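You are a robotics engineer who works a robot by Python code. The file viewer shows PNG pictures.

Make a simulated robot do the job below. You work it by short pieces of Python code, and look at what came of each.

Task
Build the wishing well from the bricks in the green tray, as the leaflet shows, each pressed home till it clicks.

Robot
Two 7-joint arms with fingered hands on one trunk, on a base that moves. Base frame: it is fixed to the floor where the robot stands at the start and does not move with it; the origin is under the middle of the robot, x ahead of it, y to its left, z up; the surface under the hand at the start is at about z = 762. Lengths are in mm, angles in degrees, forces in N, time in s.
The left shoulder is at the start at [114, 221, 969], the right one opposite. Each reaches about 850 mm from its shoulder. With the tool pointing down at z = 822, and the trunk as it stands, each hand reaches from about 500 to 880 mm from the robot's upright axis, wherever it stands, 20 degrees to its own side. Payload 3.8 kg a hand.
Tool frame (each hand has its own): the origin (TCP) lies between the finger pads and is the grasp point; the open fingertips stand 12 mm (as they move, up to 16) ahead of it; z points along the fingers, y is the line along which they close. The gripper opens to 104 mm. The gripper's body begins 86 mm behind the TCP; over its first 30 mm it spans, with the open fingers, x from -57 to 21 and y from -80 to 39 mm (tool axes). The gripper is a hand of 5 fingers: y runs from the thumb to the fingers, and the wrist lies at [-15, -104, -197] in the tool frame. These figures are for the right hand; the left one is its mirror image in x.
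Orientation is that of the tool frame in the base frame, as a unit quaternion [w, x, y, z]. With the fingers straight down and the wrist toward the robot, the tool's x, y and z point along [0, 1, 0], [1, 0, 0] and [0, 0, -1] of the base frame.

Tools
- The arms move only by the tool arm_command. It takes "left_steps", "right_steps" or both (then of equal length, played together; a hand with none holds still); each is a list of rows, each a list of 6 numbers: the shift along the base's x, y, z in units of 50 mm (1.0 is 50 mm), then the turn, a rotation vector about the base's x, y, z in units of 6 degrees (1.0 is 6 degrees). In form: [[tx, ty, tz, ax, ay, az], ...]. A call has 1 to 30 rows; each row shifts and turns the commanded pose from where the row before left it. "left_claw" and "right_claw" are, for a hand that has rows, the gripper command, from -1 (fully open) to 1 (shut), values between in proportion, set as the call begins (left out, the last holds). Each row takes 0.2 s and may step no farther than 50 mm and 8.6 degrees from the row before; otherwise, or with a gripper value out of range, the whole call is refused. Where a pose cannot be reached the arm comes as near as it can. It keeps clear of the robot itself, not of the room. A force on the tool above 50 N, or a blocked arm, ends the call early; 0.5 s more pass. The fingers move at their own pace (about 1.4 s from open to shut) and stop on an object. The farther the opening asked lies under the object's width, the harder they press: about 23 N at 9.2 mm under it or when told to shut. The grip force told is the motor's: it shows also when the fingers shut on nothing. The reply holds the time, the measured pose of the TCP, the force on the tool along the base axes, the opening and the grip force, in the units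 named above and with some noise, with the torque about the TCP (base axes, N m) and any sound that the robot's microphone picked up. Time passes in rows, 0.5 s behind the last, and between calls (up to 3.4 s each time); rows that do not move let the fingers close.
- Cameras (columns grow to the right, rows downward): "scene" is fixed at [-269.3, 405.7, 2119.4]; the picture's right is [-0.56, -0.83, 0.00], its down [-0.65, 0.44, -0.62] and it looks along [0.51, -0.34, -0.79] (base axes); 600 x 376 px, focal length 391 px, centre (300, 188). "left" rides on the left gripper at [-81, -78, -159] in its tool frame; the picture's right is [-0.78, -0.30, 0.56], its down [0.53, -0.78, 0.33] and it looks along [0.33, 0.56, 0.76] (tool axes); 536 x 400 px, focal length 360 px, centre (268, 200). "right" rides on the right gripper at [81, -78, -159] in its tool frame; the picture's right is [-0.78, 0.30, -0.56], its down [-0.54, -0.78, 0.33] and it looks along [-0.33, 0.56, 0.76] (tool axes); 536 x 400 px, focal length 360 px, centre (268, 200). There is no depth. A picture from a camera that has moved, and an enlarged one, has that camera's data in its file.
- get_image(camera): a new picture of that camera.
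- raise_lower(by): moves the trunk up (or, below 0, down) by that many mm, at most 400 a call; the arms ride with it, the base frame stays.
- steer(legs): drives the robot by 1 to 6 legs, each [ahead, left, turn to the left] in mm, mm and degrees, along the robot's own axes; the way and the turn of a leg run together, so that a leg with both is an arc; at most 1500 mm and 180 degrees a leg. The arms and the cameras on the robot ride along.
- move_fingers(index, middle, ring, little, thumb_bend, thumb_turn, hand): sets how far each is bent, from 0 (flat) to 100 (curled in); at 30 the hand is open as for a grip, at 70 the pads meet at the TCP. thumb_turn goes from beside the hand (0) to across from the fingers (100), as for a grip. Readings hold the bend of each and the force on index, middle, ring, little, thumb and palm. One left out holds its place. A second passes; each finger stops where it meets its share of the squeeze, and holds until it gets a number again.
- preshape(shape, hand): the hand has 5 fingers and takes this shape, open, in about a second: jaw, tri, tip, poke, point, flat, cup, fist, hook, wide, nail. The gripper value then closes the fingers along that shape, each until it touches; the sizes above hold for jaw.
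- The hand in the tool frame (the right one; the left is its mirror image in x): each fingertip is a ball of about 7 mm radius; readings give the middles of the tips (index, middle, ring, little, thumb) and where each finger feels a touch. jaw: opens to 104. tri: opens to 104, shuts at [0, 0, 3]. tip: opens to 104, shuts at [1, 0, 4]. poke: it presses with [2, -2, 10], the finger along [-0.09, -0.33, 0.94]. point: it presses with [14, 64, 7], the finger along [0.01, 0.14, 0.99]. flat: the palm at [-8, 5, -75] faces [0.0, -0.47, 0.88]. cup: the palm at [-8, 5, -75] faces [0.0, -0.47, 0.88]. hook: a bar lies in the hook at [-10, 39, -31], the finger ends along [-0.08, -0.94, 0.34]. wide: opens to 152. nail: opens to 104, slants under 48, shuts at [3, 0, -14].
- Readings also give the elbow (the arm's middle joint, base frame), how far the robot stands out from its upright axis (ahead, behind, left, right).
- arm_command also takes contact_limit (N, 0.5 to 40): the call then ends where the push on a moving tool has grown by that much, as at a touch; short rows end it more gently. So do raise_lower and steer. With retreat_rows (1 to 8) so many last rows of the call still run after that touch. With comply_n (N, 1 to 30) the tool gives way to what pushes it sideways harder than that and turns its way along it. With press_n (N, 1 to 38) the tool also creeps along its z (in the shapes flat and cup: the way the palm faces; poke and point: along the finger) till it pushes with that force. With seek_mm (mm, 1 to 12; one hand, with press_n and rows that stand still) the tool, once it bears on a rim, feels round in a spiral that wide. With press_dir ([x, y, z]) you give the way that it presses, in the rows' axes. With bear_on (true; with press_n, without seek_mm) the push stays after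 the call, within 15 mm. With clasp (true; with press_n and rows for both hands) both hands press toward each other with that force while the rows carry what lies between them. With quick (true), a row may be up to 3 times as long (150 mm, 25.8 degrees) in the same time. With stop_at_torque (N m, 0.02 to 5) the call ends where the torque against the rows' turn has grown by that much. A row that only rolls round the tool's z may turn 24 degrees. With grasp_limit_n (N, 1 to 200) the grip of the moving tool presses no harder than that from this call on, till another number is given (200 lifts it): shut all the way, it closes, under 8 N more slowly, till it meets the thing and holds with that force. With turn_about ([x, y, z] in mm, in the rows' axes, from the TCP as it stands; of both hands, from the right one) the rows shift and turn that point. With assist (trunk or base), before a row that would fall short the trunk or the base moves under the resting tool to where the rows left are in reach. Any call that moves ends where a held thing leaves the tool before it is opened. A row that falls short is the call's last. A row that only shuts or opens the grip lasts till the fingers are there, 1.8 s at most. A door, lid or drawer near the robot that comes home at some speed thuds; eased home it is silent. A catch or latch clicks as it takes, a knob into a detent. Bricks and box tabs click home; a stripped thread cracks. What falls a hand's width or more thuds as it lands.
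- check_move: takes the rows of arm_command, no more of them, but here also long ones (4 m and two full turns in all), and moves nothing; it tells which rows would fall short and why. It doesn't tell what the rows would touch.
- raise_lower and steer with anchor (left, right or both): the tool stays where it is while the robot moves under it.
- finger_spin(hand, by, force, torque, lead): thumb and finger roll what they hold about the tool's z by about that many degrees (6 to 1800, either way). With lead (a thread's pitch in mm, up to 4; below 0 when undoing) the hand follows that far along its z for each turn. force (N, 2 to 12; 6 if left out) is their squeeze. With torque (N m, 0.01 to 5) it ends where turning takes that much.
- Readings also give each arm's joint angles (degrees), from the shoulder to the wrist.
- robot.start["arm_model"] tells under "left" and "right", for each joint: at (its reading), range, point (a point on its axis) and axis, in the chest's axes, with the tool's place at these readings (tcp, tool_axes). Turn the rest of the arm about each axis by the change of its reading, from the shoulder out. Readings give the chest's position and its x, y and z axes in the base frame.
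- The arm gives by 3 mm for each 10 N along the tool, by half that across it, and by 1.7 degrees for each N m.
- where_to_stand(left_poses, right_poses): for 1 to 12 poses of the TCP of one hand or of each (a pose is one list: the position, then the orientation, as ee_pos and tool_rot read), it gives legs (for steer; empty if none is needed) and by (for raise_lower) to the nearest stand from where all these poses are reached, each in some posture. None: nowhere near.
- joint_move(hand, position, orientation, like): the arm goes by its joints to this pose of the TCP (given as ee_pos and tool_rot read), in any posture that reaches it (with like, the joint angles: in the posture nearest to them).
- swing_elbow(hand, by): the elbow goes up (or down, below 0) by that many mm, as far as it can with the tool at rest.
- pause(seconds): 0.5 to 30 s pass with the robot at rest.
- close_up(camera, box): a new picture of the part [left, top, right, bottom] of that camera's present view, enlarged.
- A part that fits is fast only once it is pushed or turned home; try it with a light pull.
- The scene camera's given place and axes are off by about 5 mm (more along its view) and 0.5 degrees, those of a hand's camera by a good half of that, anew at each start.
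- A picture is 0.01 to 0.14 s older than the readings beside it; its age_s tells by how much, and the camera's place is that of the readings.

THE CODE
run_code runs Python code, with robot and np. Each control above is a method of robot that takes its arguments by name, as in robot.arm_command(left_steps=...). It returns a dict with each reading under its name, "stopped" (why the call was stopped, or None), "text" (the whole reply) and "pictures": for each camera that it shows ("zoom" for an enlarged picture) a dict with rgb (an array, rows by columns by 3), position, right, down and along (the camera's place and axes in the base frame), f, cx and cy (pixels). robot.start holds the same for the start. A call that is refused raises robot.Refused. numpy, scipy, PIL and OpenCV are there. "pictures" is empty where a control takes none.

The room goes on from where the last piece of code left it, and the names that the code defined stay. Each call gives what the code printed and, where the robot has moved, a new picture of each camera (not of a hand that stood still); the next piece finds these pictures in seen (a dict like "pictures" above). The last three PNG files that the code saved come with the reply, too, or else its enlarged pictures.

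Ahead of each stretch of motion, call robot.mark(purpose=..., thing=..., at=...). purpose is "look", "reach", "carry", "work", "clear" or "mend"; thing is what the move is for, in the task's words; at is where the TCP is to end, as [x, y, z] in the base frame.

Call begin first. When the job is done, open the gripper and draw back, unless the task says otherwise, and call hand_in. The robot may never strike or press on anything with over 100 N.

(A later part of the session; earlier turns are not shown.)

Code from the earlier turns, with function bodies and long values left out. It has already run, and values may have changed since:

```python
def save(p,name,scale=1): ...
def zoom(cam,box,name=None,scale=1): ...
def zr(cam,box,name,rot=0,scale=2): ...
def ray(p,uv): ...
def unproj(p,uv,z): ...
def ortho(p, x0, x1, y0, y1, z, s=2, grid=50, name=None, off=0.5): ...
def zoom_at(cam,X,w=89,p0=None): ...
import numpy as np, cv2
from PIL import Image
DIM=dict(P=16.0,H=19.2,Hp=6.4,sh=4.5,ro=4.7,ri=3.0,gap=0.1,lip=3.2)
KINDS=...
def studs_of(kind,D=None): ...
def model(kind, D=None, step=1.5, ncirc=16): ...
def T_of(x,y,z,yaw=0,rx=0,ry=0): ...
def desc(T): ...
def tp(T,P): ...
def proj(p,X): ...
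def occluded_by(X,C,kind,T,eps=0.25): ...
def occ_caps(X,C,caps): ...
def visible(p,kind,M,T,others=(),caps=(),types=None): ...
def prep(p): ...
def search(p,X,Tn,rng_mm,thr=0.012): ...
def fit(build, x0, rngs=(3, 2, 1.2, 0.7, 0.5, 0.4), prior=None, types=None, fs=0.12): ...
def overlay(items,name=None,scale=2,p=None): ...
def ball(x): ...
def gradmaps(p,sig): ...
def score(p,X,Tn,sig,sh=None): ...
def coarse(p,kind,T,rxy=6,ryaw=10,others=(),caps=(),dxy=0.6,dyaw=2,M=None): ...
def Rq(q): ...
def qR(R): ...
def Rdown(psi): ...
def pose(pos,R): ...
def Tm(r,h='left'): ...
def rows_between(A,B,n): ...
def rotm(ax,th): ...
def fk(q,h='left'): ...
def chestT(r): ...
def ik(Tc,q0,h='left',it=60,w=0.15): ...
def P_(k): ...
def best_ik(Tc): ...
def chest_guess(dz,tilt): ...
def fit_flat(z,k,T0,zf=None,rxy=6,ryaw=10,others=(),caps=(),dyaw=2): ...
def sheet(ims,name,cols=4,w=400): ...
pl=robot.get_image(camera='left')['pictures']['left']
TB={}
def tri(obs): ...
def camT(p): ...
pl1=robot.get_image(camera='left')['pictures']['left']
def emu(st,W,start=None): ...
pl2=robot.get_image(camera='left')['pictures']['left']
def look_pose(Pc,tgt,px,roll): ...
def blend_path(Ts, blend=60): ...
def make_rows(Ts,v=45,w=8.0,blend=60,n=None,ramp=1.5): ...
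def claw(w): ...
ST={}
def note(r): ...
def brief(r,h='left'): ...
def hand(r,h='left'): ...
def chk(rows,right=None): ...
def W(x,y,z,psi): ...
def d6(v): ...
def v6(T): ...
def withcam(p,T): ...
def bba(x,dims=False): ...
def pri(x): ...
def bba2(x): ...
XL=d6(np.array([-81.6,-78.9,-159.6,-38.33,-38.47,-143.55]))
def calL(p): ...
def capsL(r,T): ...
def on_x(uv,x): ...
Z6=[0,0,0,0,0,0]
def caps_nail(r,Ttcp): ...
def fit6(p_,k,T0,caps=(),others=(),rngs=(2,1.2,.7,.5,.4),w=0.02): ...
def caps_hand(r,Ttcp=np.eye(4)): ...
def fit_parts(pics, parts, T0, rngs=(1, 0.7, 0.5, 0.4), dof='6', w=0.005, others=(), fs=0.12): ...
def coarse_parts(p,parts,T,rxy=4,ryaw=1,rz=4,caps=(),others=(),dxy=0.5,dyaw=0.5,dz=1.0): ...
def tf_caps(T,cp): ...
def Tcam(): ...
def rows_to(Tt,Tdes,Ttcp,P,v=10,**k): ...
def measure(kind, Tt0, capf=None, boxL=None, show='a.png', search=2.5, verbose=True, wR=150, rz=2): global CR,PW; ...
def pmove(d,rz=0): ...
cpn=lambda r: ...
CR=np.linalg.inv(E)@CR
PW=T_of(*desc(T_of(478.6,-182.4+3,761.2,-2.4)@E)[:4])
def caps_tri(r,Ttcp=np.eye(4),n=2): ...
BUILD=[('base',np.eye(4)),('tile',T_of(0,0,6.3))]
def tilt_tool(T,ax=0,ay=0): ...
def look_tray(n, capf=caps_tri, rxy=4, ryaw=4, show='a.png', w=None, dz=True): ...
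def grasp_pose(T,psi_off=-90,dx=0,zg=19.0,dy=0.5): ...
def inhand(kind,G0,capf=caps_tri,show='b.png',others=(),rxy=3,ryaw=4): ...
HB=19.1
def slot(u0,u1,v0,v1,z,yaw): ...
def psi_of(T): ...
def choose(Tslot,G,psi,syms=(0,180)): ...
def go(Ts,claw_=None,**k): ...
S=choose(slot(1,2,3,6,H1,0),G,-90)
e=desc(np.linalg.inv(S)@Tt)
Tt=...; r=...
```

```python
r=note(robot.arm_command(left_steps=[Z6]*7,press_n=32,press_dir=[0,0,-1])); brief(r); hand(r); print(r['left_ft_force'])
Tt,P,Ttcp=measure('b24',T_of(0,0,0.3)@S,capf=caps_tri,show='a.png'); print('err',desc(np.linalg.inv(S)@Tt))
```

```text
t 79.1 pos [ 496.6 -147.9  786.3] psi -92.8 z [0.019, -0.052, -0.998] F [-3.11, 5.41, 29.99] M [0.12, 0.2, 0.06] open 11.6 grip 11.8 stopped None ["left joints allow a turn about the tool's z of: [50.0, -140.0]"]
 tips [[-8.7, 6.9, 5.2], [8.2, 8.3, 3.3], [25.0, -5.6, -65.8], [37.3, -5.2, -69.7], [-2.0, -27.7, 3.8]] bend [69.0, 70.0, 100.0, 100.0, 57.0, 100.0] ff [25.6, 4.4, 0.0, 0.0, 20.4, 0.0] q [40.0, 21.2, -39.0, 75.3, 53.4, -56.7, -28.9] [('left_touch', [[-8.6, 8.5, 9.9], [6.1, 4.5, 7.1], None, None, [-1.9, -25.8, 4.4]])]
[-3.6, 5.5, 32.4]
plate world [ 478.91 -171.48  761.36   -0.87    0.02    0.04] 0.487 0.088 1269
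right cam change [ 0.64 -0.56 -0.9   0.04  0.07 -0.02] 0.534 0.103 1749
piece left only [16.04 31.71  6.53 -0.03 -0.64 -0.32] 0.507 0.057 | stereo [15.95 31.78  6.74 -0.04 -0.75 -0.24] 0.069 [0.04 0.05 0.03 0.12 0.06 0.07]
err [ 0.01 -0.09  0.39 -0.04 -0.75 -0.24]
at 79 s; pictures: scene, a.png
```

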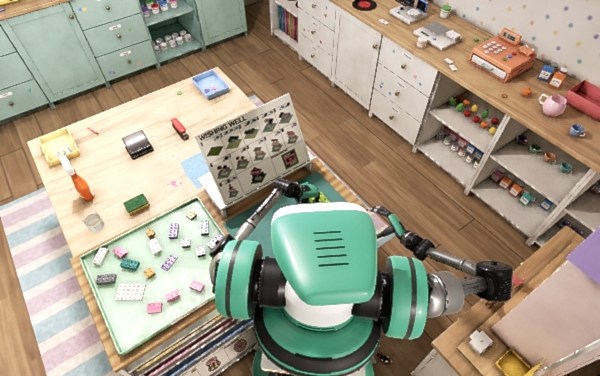

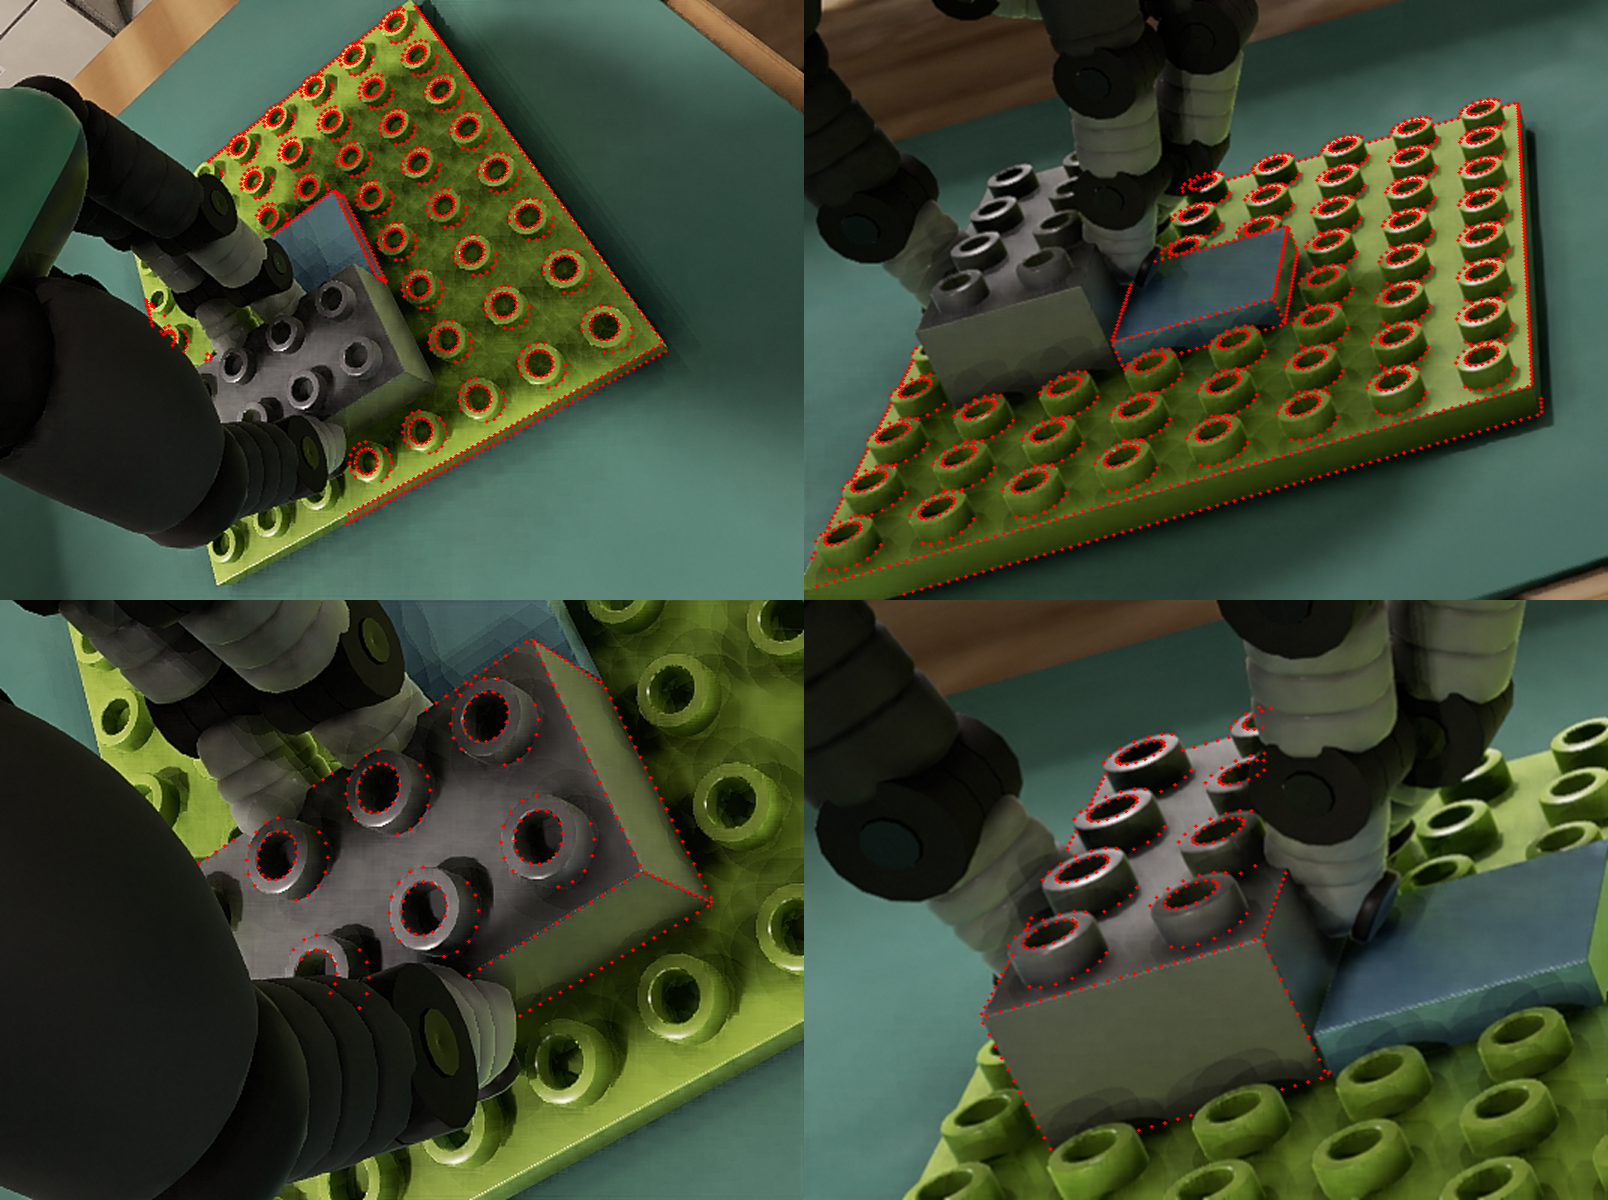

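```python
robot.mark(purpose='work',thing='grey 2x4 brick, press on top till it clicks',at=[495.,-138.,800.])
r=note(robot.arm_command(left_steps=[pmove([0,0,4]),pmove([0,0,3.5]),pmove([0,2,0]),pmove([0,3,0]),Z6],left_claw=claw(46))); brief(r); hand(r)
Tt,P,Ttcp=measure('b24',T_of(0,0,0.5)@S,capf=caps_tri,show='a.png'); print('err',desc(np.linalg.inv(S)@Tt)); print('brick in tool',(P@Tt)[:3,3])
```

```text
t 80.6 pos [ 496.4 -142.2  782. ] psi -92.8 z [0.019, -0.052, -0.998] F [0.5, 4.1, 12.3] M [-0.43, 0.18, -0.04] open 52.8 grip 0.1 stopped None ["left joints allow a turn about the tool's z of: [60.0, -150.0]"]
 tips [[-7.0, 36.6, 1.1], [8.6, 30.5, 4.3], [25.0, -6.4, -56.9], [36.1, -6.6, -63.2], [0.0, -37.7, 2.7]] bend [49.0, 53.0, 96.0, 97.0, 50.0, 100.0] ff [12.4, 0.0, 0.0, 0.0, 0.0, 0.1] q [38.7, 22.3, -38.7, 76.8, 53.4, -56.4, -29.0] [('left_touch', [[-11.3, 36.9, 9.9], None, None, None, None])]
plate world [ 478.23 -170.98  759.55   -0.95    0.32    0.07] 0.458 0.091 1345
right cam change [-1.62  0.65  0.94 -0.06 -0.11 -0.02] 0.477 0.102 1654
piece left only [16.   31.74  6.62 -0.02 -0.72 -0.32] 0.539 0.051 | stereo [15.92 31.8   6.74 -0.05 -0.74 -0.2 ] 0.066 [0.03 0.03 0.02 0.09 0.05 0.05]
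err [-0.02 -0.07  0.39 -0.05 -0.74 -0.2 ]
brick in tool [-2.37 -3.63 14.39]
at 81 s; pictures: scene, left, a.png
```

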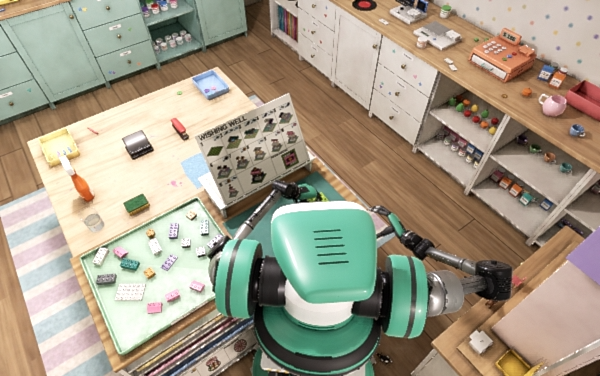

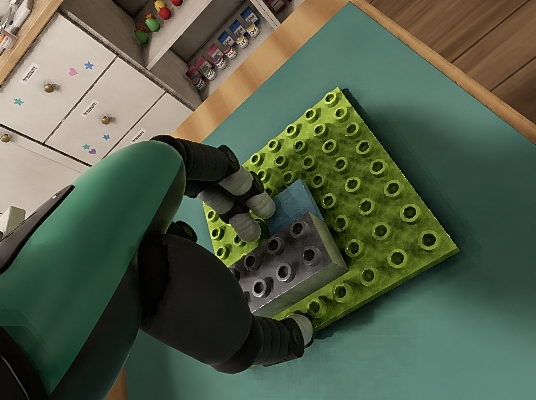

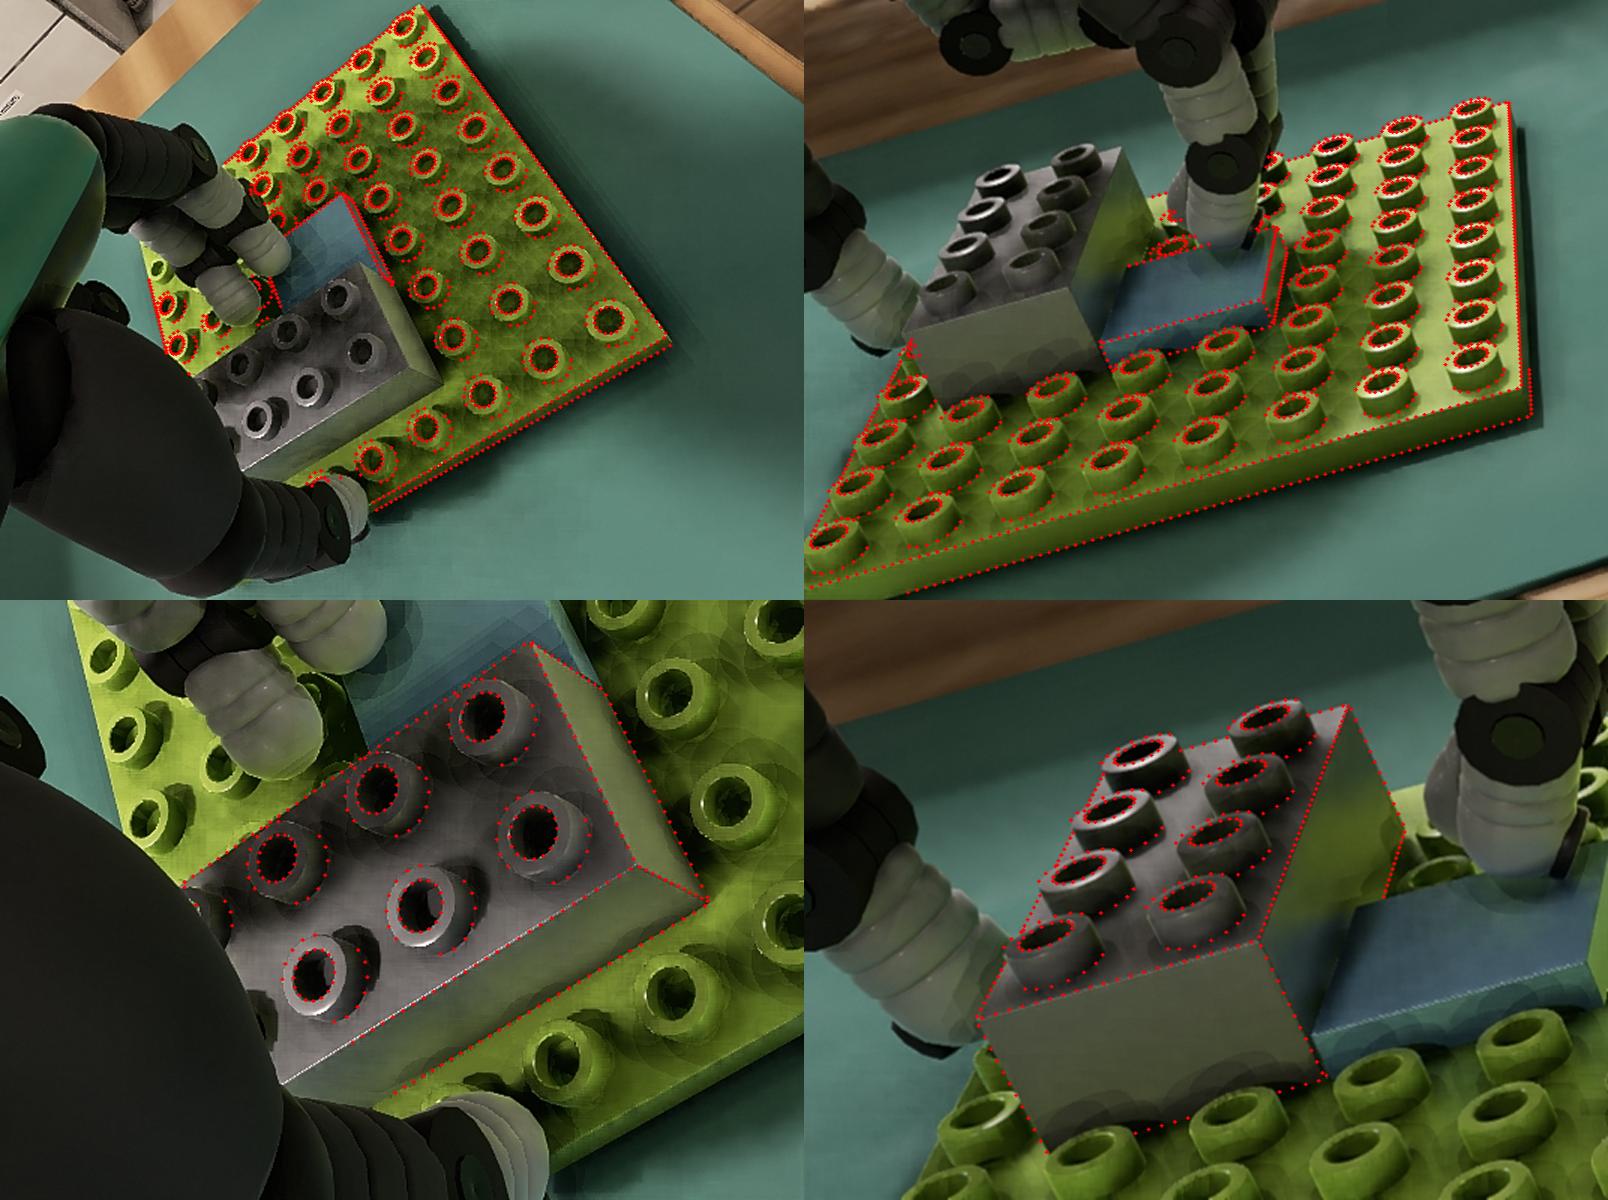

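```python
Tc=Ttcp.copy()
top=PW@S@T_of(0,0,HB+4.3); Tp_=W(top[0,3],top[1,3],top[2,3]+11+4,-91); Tp_[:3,3]+=Tp_[:3,:3]@np.array([0,-1.0,0])
Tp_[2,3]+=5  # the arm is still compressed by 12 N
up=Tc.copy(); up[2,3]=Tp_[2,3]
r=go([Tc,up,Tp_],v=14,blend=5)
r=note(robot.arm_command(left_steps=[Z6],left_claw=1,grasp_limit_n=12)); brief(r); hand(r)
Tt,P,Ttcp=measure('b24',T_of(0,0,0.4)@S,capf=caps_tri,show='a.png'); print('err',desc(np.linalg.inv(S)@Tt)); print('brick in tool',(P@Tt)[:3,3])
```

```text
t 82.0 pos [ 495.5 -138.8  803.2] psi -91.3 z [-0.002, 0.014, -1.0] F [-0.8, 0.1, -0.8] M [0.02, -0.02, 0.01] open 45.3 grip 0.1 stopped None ["left joints allow a turn about the tool's z of: [60.0, -150.0]"]
t 84.8 pos [ 495.9 -138.5  802.9] psi -91.4 z [0.0, 0.016, -1.0] F [-0.06, -1.02, 0.84] M [-0.05, -0.01, 0.01] open 5.3 grip 12.2 stopped stopped in row 1 (left hand): the held thing left the tool; the commanded pose is now the measured one ["left joints allow a turn about the tool's z of: [60.0, -150.0]", 'stopped in row 1 (left hand): the held thing left the tool; the commanded pose is now the measured one']
 tips [[-8.3, 7.8, 2.8], [8.7, 8.7, 1.1], [25.6, -5.1, -62.3], [35.5, -6.4, -66.3], [0.1, 0.4, -0.2]] bend [70.0, 70.0, 100.0, 100.0, 74.0, 100.0] ff [0.0, 0.1, 0.0, 0.0, 0.1, 0.0] q [41.1, 22.6, -39.1, 79.3, 51.4, -63.0, -23.1] []
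plate world [ 476.92 -168.77  760.49   -0.52    0.12    0.53] 0.063 0.128 923
right cam change [ 1.96  0.85 -0.24  0.28  0.33  0.45] 0.131 0.125 1079
piece left only [16.67 32.05  7.6   0.77  0.6  -2.03] 0.195 0.086 | stereo [16.45 32.06  7.6   0.58  0.73 -1.44] 0.095 [0.07 0.06 0.06 0.2  0.16 0.13]
err [ 0.51  0.19  1.25  0.58  0.73 -1.44]
brick in tool [-3.22  0.78 34.63]
at 85 s; pictures: scene, left, a.png
```

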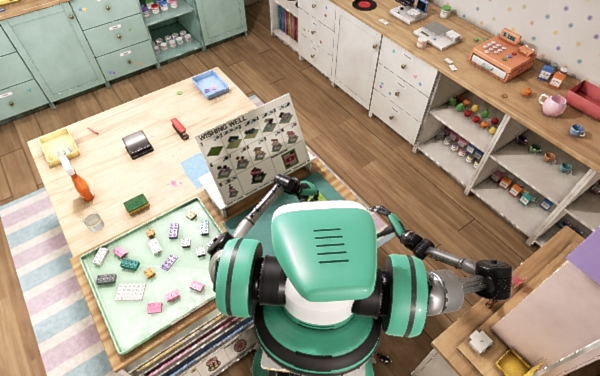

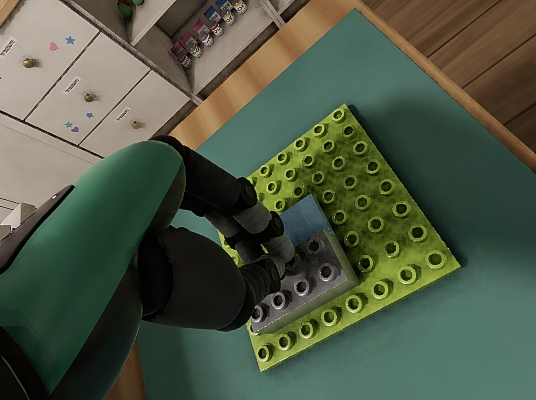

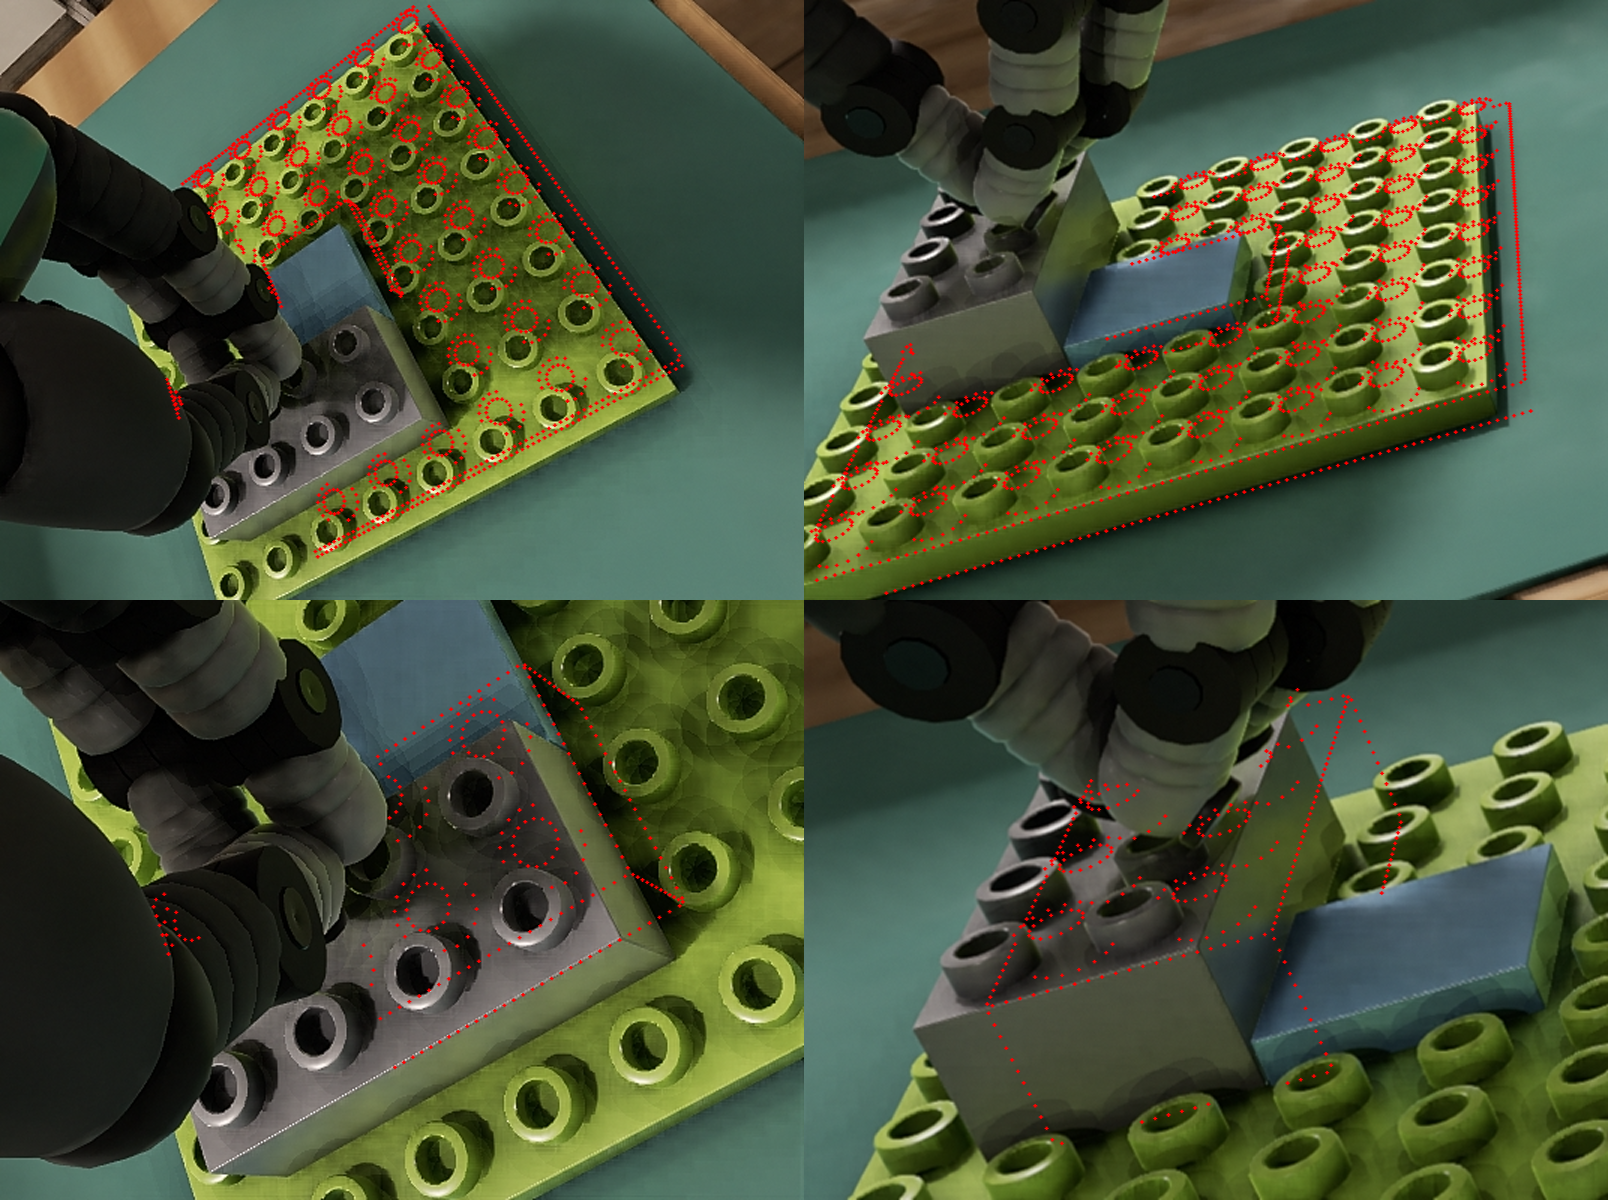

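```python
CRW=T_of(479.7,-170.2,761.1,-0.9)@CR   # rough right camera pose in the world (refined below)
CRW_ref={'T':None}
def measure(kind,Tt0,capf=None,show='a.png',search=2.5,verbose=True,wR=160,rz=2,ryaw=3):
    global CR,PW,CRW
    r=ST['r']; cp=(capf or caps_tri)(r); Ttcp=Tcam(); pL=withcam(robot.get_image(camera='left')['pictures']['left'],XL)
    hmax=max(A[2,3] for k,A in BUILD); oth=[(kind,Tt0)] if kind else []
    # right camera first: it tells if the plate has moved
    cpP=tf_caps(np.linalg.inv(PW)@Ttcp,cp)
    pR=withcam(robot.get_image(camera='right')['pictures']['right'],CR)
    zq=withcam(zoom_at('right',[0,0,5+hmax*0.5],w=wR,p0=pR),CR)
    E0,s=coarse_parts(zq,BUILD,np.eye(4),2,0.5,1,cpP,oth)
    if s<0.3:
        E0,s=coarse_parts(zq,BUILD,np.eye(4),14,4,0,cpP,oth,dxy=0.8,dyaw=1); E0,s=coarse_parts(zq,BUILD,E0,2,1,2,cpP,oth)
    E,inf=fit_parts([(zq,cpP)],BUILD,E0,others=[(k,E0@A) for k,A in oth],w=0.02); imR=overlay(inf['items'],scale=1.5)
    CR=np.linalg.inv(E)@CR; pR=withcam(pR,CR); msg='right change %s %.2f %.3f'%(desc(E)[:4],s,inf['rms'])
    if np.hypot(*E[:2,3])>2: PW=T_of(*desc(PW@T_of(E[0,3],E[1,3],0,desc(E)[3]))[:4])
    P0=np.linalg.inv(Ttcp)@PW; oth=[(kind,P0@Tt0)] if kind else []
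    c=np.array([[a,b,0] for a in(-66,66) for b in(-66,66)]+[[a,b,hmax+24] for a in(-48,48) for b in(-48,48)])
    uv=proj(pL,tp(P0,c)); l,t=np.clip(uv.min(0),[150,0],[536,400]); rr,bb=np.clip(uv.max(0),0,[536,400])
    zb=withcam(zoom('left',[l,t,rr,bb]),XL)
    P1,s=coarse_parts(zb,BUILD,P0,3,0.5,3,cp,oth)
    if s<0.3: P1,s=coarse_parts(zb,BUILD,P0,7,1.5,4.5,cp,oth,dxy=0.7,dz=1.5)
    P,inf=fit_parts([(zb,cp)],BUILD,P1,others=oth); ims=[overlay(inf['items'],scale=1.5),imR]
    Pi=np.linalg.inv(P); cpP=tf_caps(Pi,cp); PWn=Ttcp@P
    if verbose: print('plate',desc(PWn),'%.2f %.3f'%(s,inf['rms']),inf['n'],'|',msg)
    ST['ok']=s>0.3
    if s>0.3: PW=T_of(*desc(PWn)[:4])
    Tt=None
    if kind:
        n,m=KINDS[kind][:2]; ctr=tp(Tt0,[0,0,DIM[KINDS[kind][2]]*0.6]); pLp=withcam(pL,Pi@XL)
        zl=withcam(zoom_at('left',ctr,w=int(np.clip(np.hypot(n,m)*16*2.3+20,110,300)),p0=pLp),Pi@XL); zr2=withcam(zoom_at('right',ctr,w=int(max(89,n*20)),p0=pR),CR)
        me=[(kind,np.eye(4))]
        T0,s=coarse_parts(zl,me,Tt0,search,ryaw,rz,cpP,BUILD,dyaw=1)
        TL_,i1=fit_parts([(zl,cpP)],me,T0,others=BUILD,rngs=(1.5,1,.7,.5,.4))
        Tt,inf=fit_parts([(zl,cpP),(zr2,cpP)],me,TL_,others=BUILD,rngs=(1.5,1,.7,.5,.4))
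        if verbose: print('piece left',desc(TL_),'%.2f %.3f'%(s,i1['rms']),'| stereo',desc(Tt),inf['rms'])
        ST['ok']=ST['ok'] and inf['rms']<0.1 and np.linalg.norm(TL_[:3,3]-Tt[:3,3])<1.2
        ims+=[overlay(inf['items'],p=zl,scale=1.5),overlay(inf['items'],p=zr2,scale=1.5)]
    if show: sheet(ims,show,2,700)
    ST.update(Tt=Tt,P=P,Ttcp=Ttcp)
    return Tt,P,Ttcp
PW=T_of(477.5,-169.5,761.1,-0.9)
Tt,P,Ttcp=measure('b24',T_of(0,0,0.4)@S); print('err',desc(np.linalg.inv(S)@Tt)); print('brick in tool',(P@Tt)[:3,3])
```

```text
plate [ 482.09 -163.03  761.34    0.07    0.05    0.07] 0.44 0.087 1293 | right change [-1.09  6.81  1.54  0.47] 0.43 0.106
piece left [15.93 31.85  6.82 -0.13 -0.6  -0.35] 0.47 0.054 | stereo [15.92 31.83  6.71 -0.06 -0.63 -0.21] 0.071
err [-0.02 -0.05  0.36 -0.06 -0.63 -0.21]
brick in tool [ 0.91 -5.   34.68]
at 85 s; pictures: a.png
```

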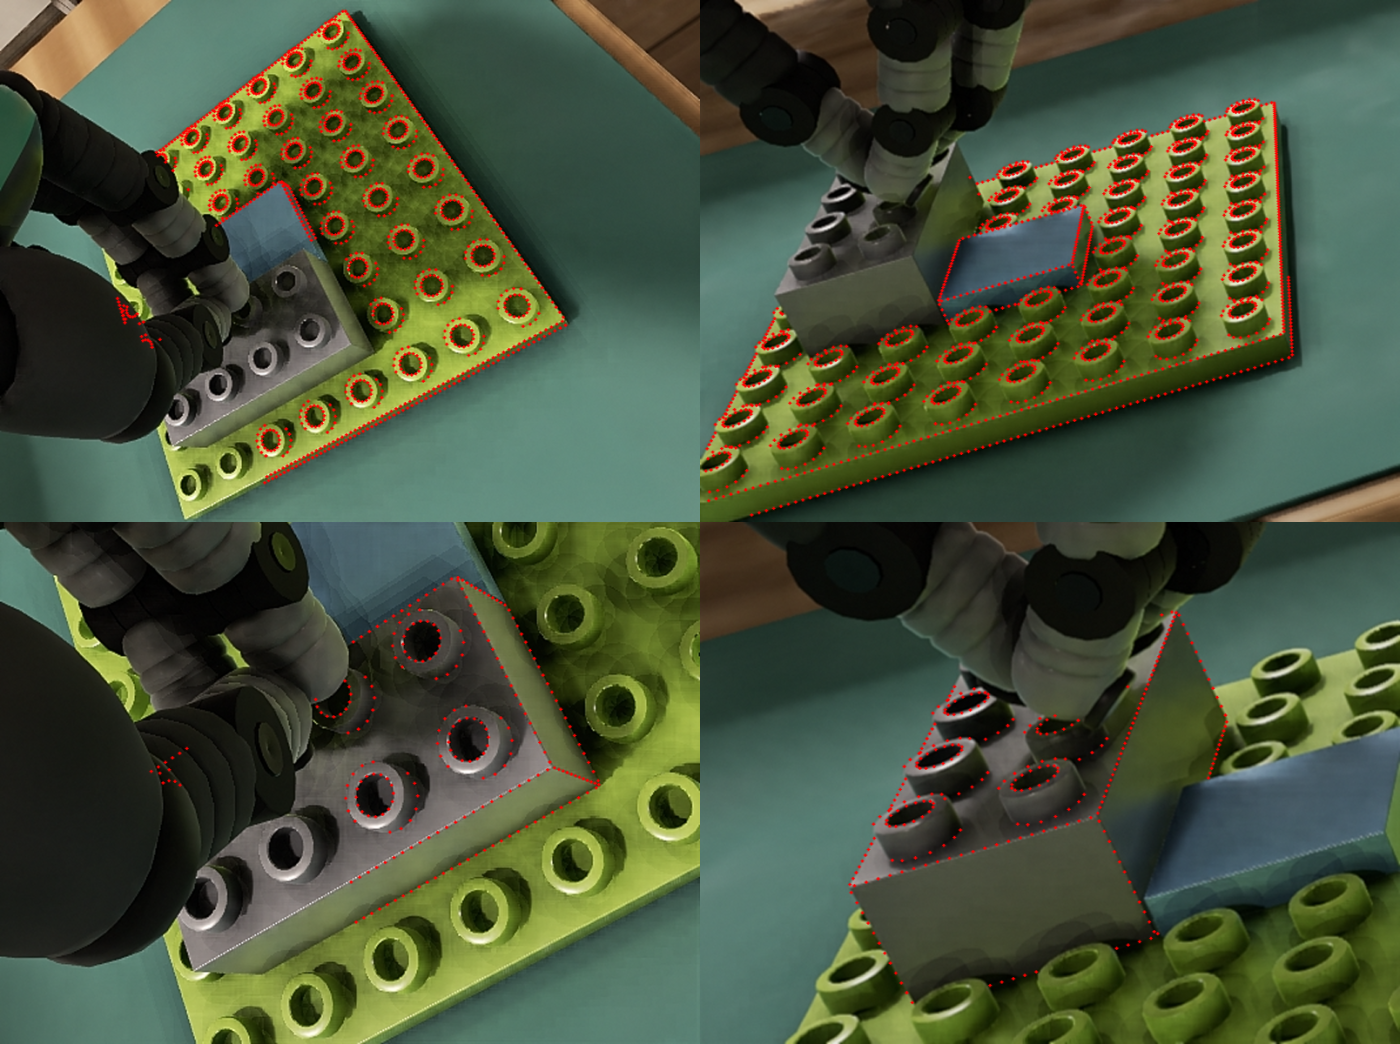

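```python
r=note(robot.arm_command(left_steps=[pmove([0.6,5.5,0.5]),pmove([0,0,-2])]+[Z6]*9,press_n=30,press_dir=[0,0,-1])); brief(r); hand(r); print(r['left_ft_force'])
Tt,P,Ttcp=measure('b24',T_of(0,0,0.2)@S); print('err',desc(np.linalg.inv(S)@Tt)); print('brick in tool',(P@Tt)[:3,3])
```

```text
t 87.2 pos [ 494.9 -139.8  801.2] psi -91.1 z [0.002, -0.014, -1.0] F [-1.09, -4.62, 27.89] M [-0.14, 0.13, 0.1] open 0.2 grip 12.2 stopped None ["left joints allow a turn about the tool's z of: [60.0, -150.0]", 'heard: click']
 tips [[-8.7, 4.5, 3.2], [9.0, 8.1, 2.8], [25.3, -5.9, -65.0], [37.5, -5.3, -71.0], [1.1, -2.2, 1.5]] bend [71.0, 70.0, 100.0, 100.0, 71.0, 100.0] ff [31.7, 4.1, 0.0, 0.0, 14.6, 0.1] q [40.2, 22.7, -38.6, 79.0, 52.1, -60.9, -24.2] [('left_touch', [[-7.7, 4.7, 9.3], [8.3, 4.8, 8.9], None, None, [4.3, -2.2, 8.0]])]
[-1.3, -3.8, 29.8]
plate [ 481.66 -165.58  761.27   -0.03    0.07   -0.01] 0.50 0.087 1299 | right change [ 1.97 -0.62 -1.46 -0.  ] 0.48 0.107
piece left [16.   31.82  6.13 -0.15  0.17  0.12] 0.54 0.054 | stereo [15.94 31.92  6.28 -0.06  0.25  0.17] 0.071
err [ 0.    0.05 -0.07 -0.06  0.25  0.17]
brick in tool [ 0.97 -7.4  33.24]
at 87 s; pictures: scene, left, a.png
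```

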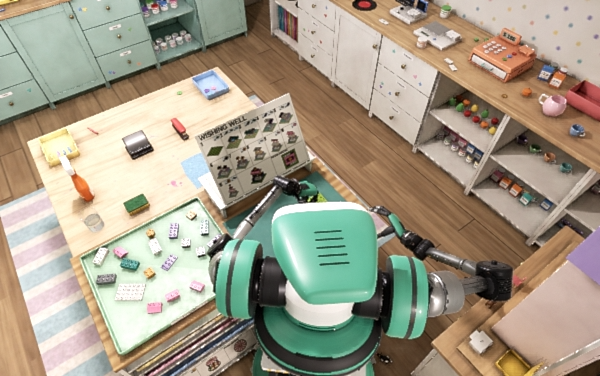

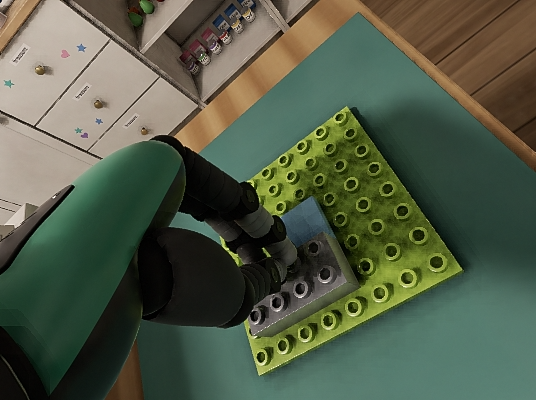

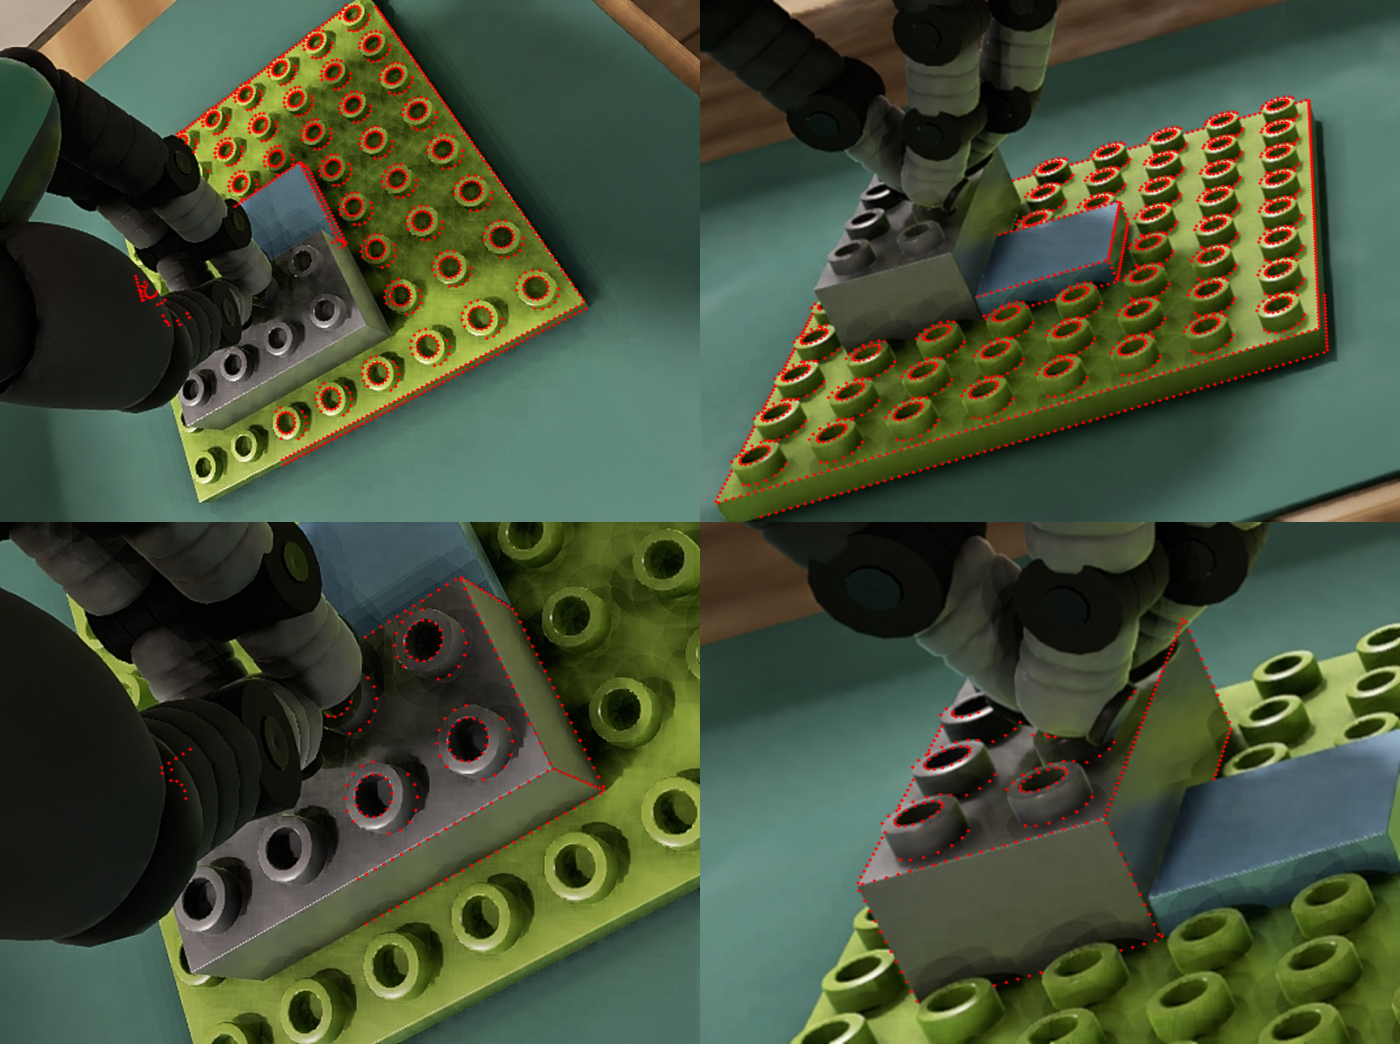

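```python
BUILD.append(('b24',S.copy())); del TB['gray1']; del TB['tile']
ims=[]
for p_ in (pl,pl1,pl2):
    ims.append(np.hstack([ortho(calL(p_),540,760,200,320,z_,2.2,grid=20) for z_ in (778,786)]))
Image.fromarray(np.hstack(ims)).save('a.png')
```

```text
at 87 s; pictures: a.png
```

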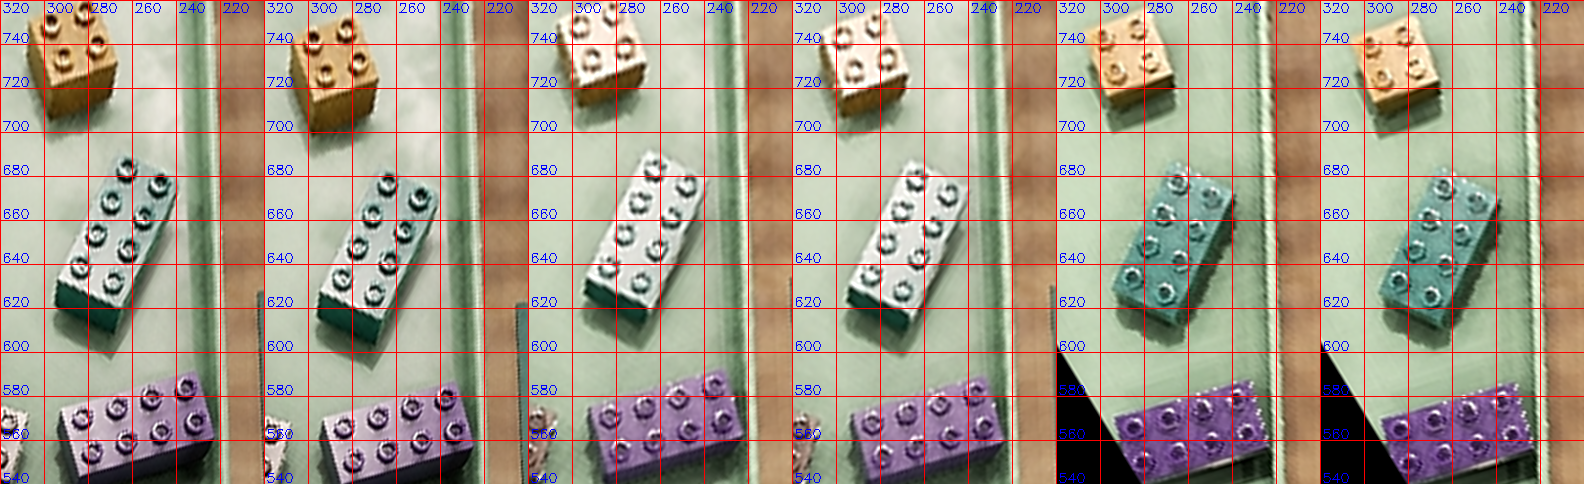

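```python
def lift_off(extra=12):
    # undo the arm's compression along the force that it bears, then rise
    F=np.array(ST['r'].get('left_mean force',ST['r']['left_ft_force'])); F[2]=ST['r']['left_ft_force'][2]
    d=np.array([F[0]*0.5,F[1]*0.7,max(0,F[2])*0.43])
    return d
robot.mark(purpose='clear',thing='grey 2x4 brick',at=[495.,-140.,830.])
dl=lift_off(); print(dl)
rows=[[dl[0]/100,dl[1]/100,dl[2]/100,0,0,0]]*2+[[0,0,0.2,0,0,0]]*2
r=note(robot.arm_command(left_steps=[[float(v) for v in x] for x in rows])); brief(r)
d=desc(TB['teal2']); Th=grasp_pose(TB['teal2'],dx=4,zg=47)
robot.mark(purpose='reach',thing='teal 2x4 brick',at=[float(d[0]),float(d[1]),786.])
r=go([Tm(r),W(505,-80,838,-84),W(540,250,840,-60),Th],claw_=claw(44),blend=[40,200],grasp_limit_n=12); hand(r)
T,Ttcp,s=look_tray('teal2')
```

```text
[-0.55 -3.23 12.81]
t 88.5 pos [ 496.  -133.7  814.1] psi -91.1 z [0.002, 0.016, -1.0] F [-0.6, 0.3, -0.1] M [0.01, 0.01, -0.01] open 0.2 grip 12.1 stopped None ["left joints allow a turn about the tool's z of: [60.0, -150.0]"]
t 92.4 pos [655.5 564.4 811.7] psi -45.7 z [0.002, -0.004, -1.0] F [-0.3, -0.1, -0.5] M [-0.01, 0.01, -0.02] open 44.0 grip 0.1 stopped None ["left joints allow a turn about the tool's z of: [30.0, -200.0]"]
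 tips [[-8.5, 29.2, 3.3], [8.7, 29.6, 3.0], [25.0, -6.4, -54.8], [37.2, -8.1, -61.5], [0.2, -29.6, 2.4]] bend [53.0, 53.0, 95.0, 96.0, 53.0, 100.0] ff [0.0, 0.0, 0.0, 0.1, 0.0, 0.0] q [-36.0, 53.6, 51.5, 62.6, 98.8, -64.1, -68.1] []
teal2 [660.39 571.47 765.77  44.33] moved [ 1.75  0.35 -0.13  0.01] score 0.513 0.063 336 in tool [ 7.69 -1.84 46.23]
at 92 s; pictures: scene, left, a.png
```

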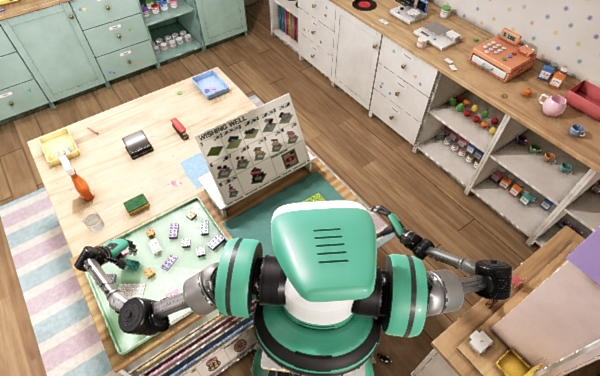

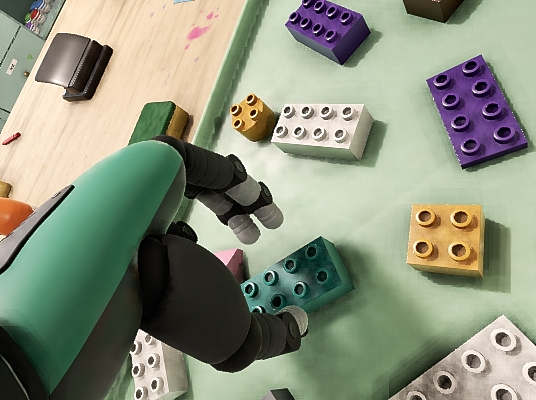

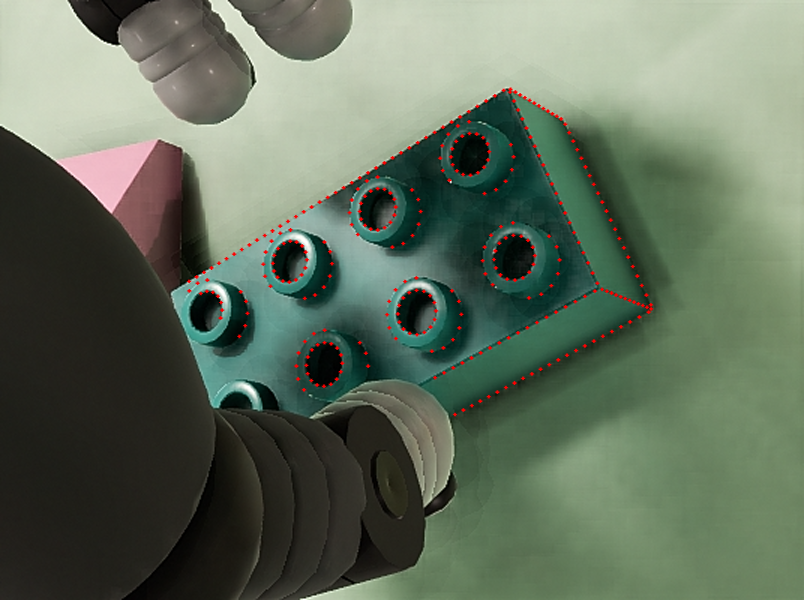

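```python
TB['teal2']=T; Tg=grasp_pose(T,dx=4,zg=19.5,dy=0)
r=go([Ttcp,Tg],v=14)
T,Ttcp,s=look_tray('teal2'); Gt=np.linalg.inv(Ttcp)@T
if s>0.35 and abs(Gt[1,3])<2.5 and abs(Gt[2,3]-19.5)<1.5:
    r=note(robot.arm_command(left_steps=[Z6]*3,left_claw=1,grasp_limit_n=7)); brief(r); hand(r)
    G=inhand('b24',Gt)
```

```text
t 93.2 pos [657.7 570.8 785.6] psi -45.7 z [-0.003, 0.001, -1.0] F [0.2, -0.2, -1.1] M [0.0, -0.02, 0.0] open 44.0 grip 0.1 stopped None ["left joints allow a turn about the tool's z of: [20.0, -190.0]"]
teal2 [659.86 572.56 764.27  44.27] moved [-0.53  1.09 -1.5  -0.06] score 0.501 0.063 337 in tool [ 1.92 -0.14 20.34]
t 94.9 pos [659.8 567.7 792.7] psi -45.7 z [0.008, 0.001, -1.0] F [0.88, -0.57, 4.64] M [0.05, -0.02, -0.02] open 18.5 grip 3.6 stopped None ["left joints allow a turn about the tool's z of: [20.0, -190.0]"]
 tips [[-9.0, 15.3, 4.8], [9.0, 13.3, 5.7], [25.3, -8.0, -54.8], [37.2, -8.1, -61.5], [1.4, -20.4, 1.9]] bend [63.0, 65.0, 95.0, 96.0, 60.0, 100.0] ff [0.1, 0.9, 0.0, 0.1, 2.2, 0.1] q [-31.1, 54.3, 47.2, 57.2, 99.3, -63.1, -72.0] [('left_touch', [None, [6.1, 9.7, 10.4], None, None, [0.9, -22.0, 6.3]])]
in hand [ -0.51   2.59 -17.31  -1.21   3.    -0.17] score 0.1 0.084 178 [0.2  0.17 0.37 0.33 0.3  0.21]
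at 95 s; pictures: scene, left, a.png, b.png
```

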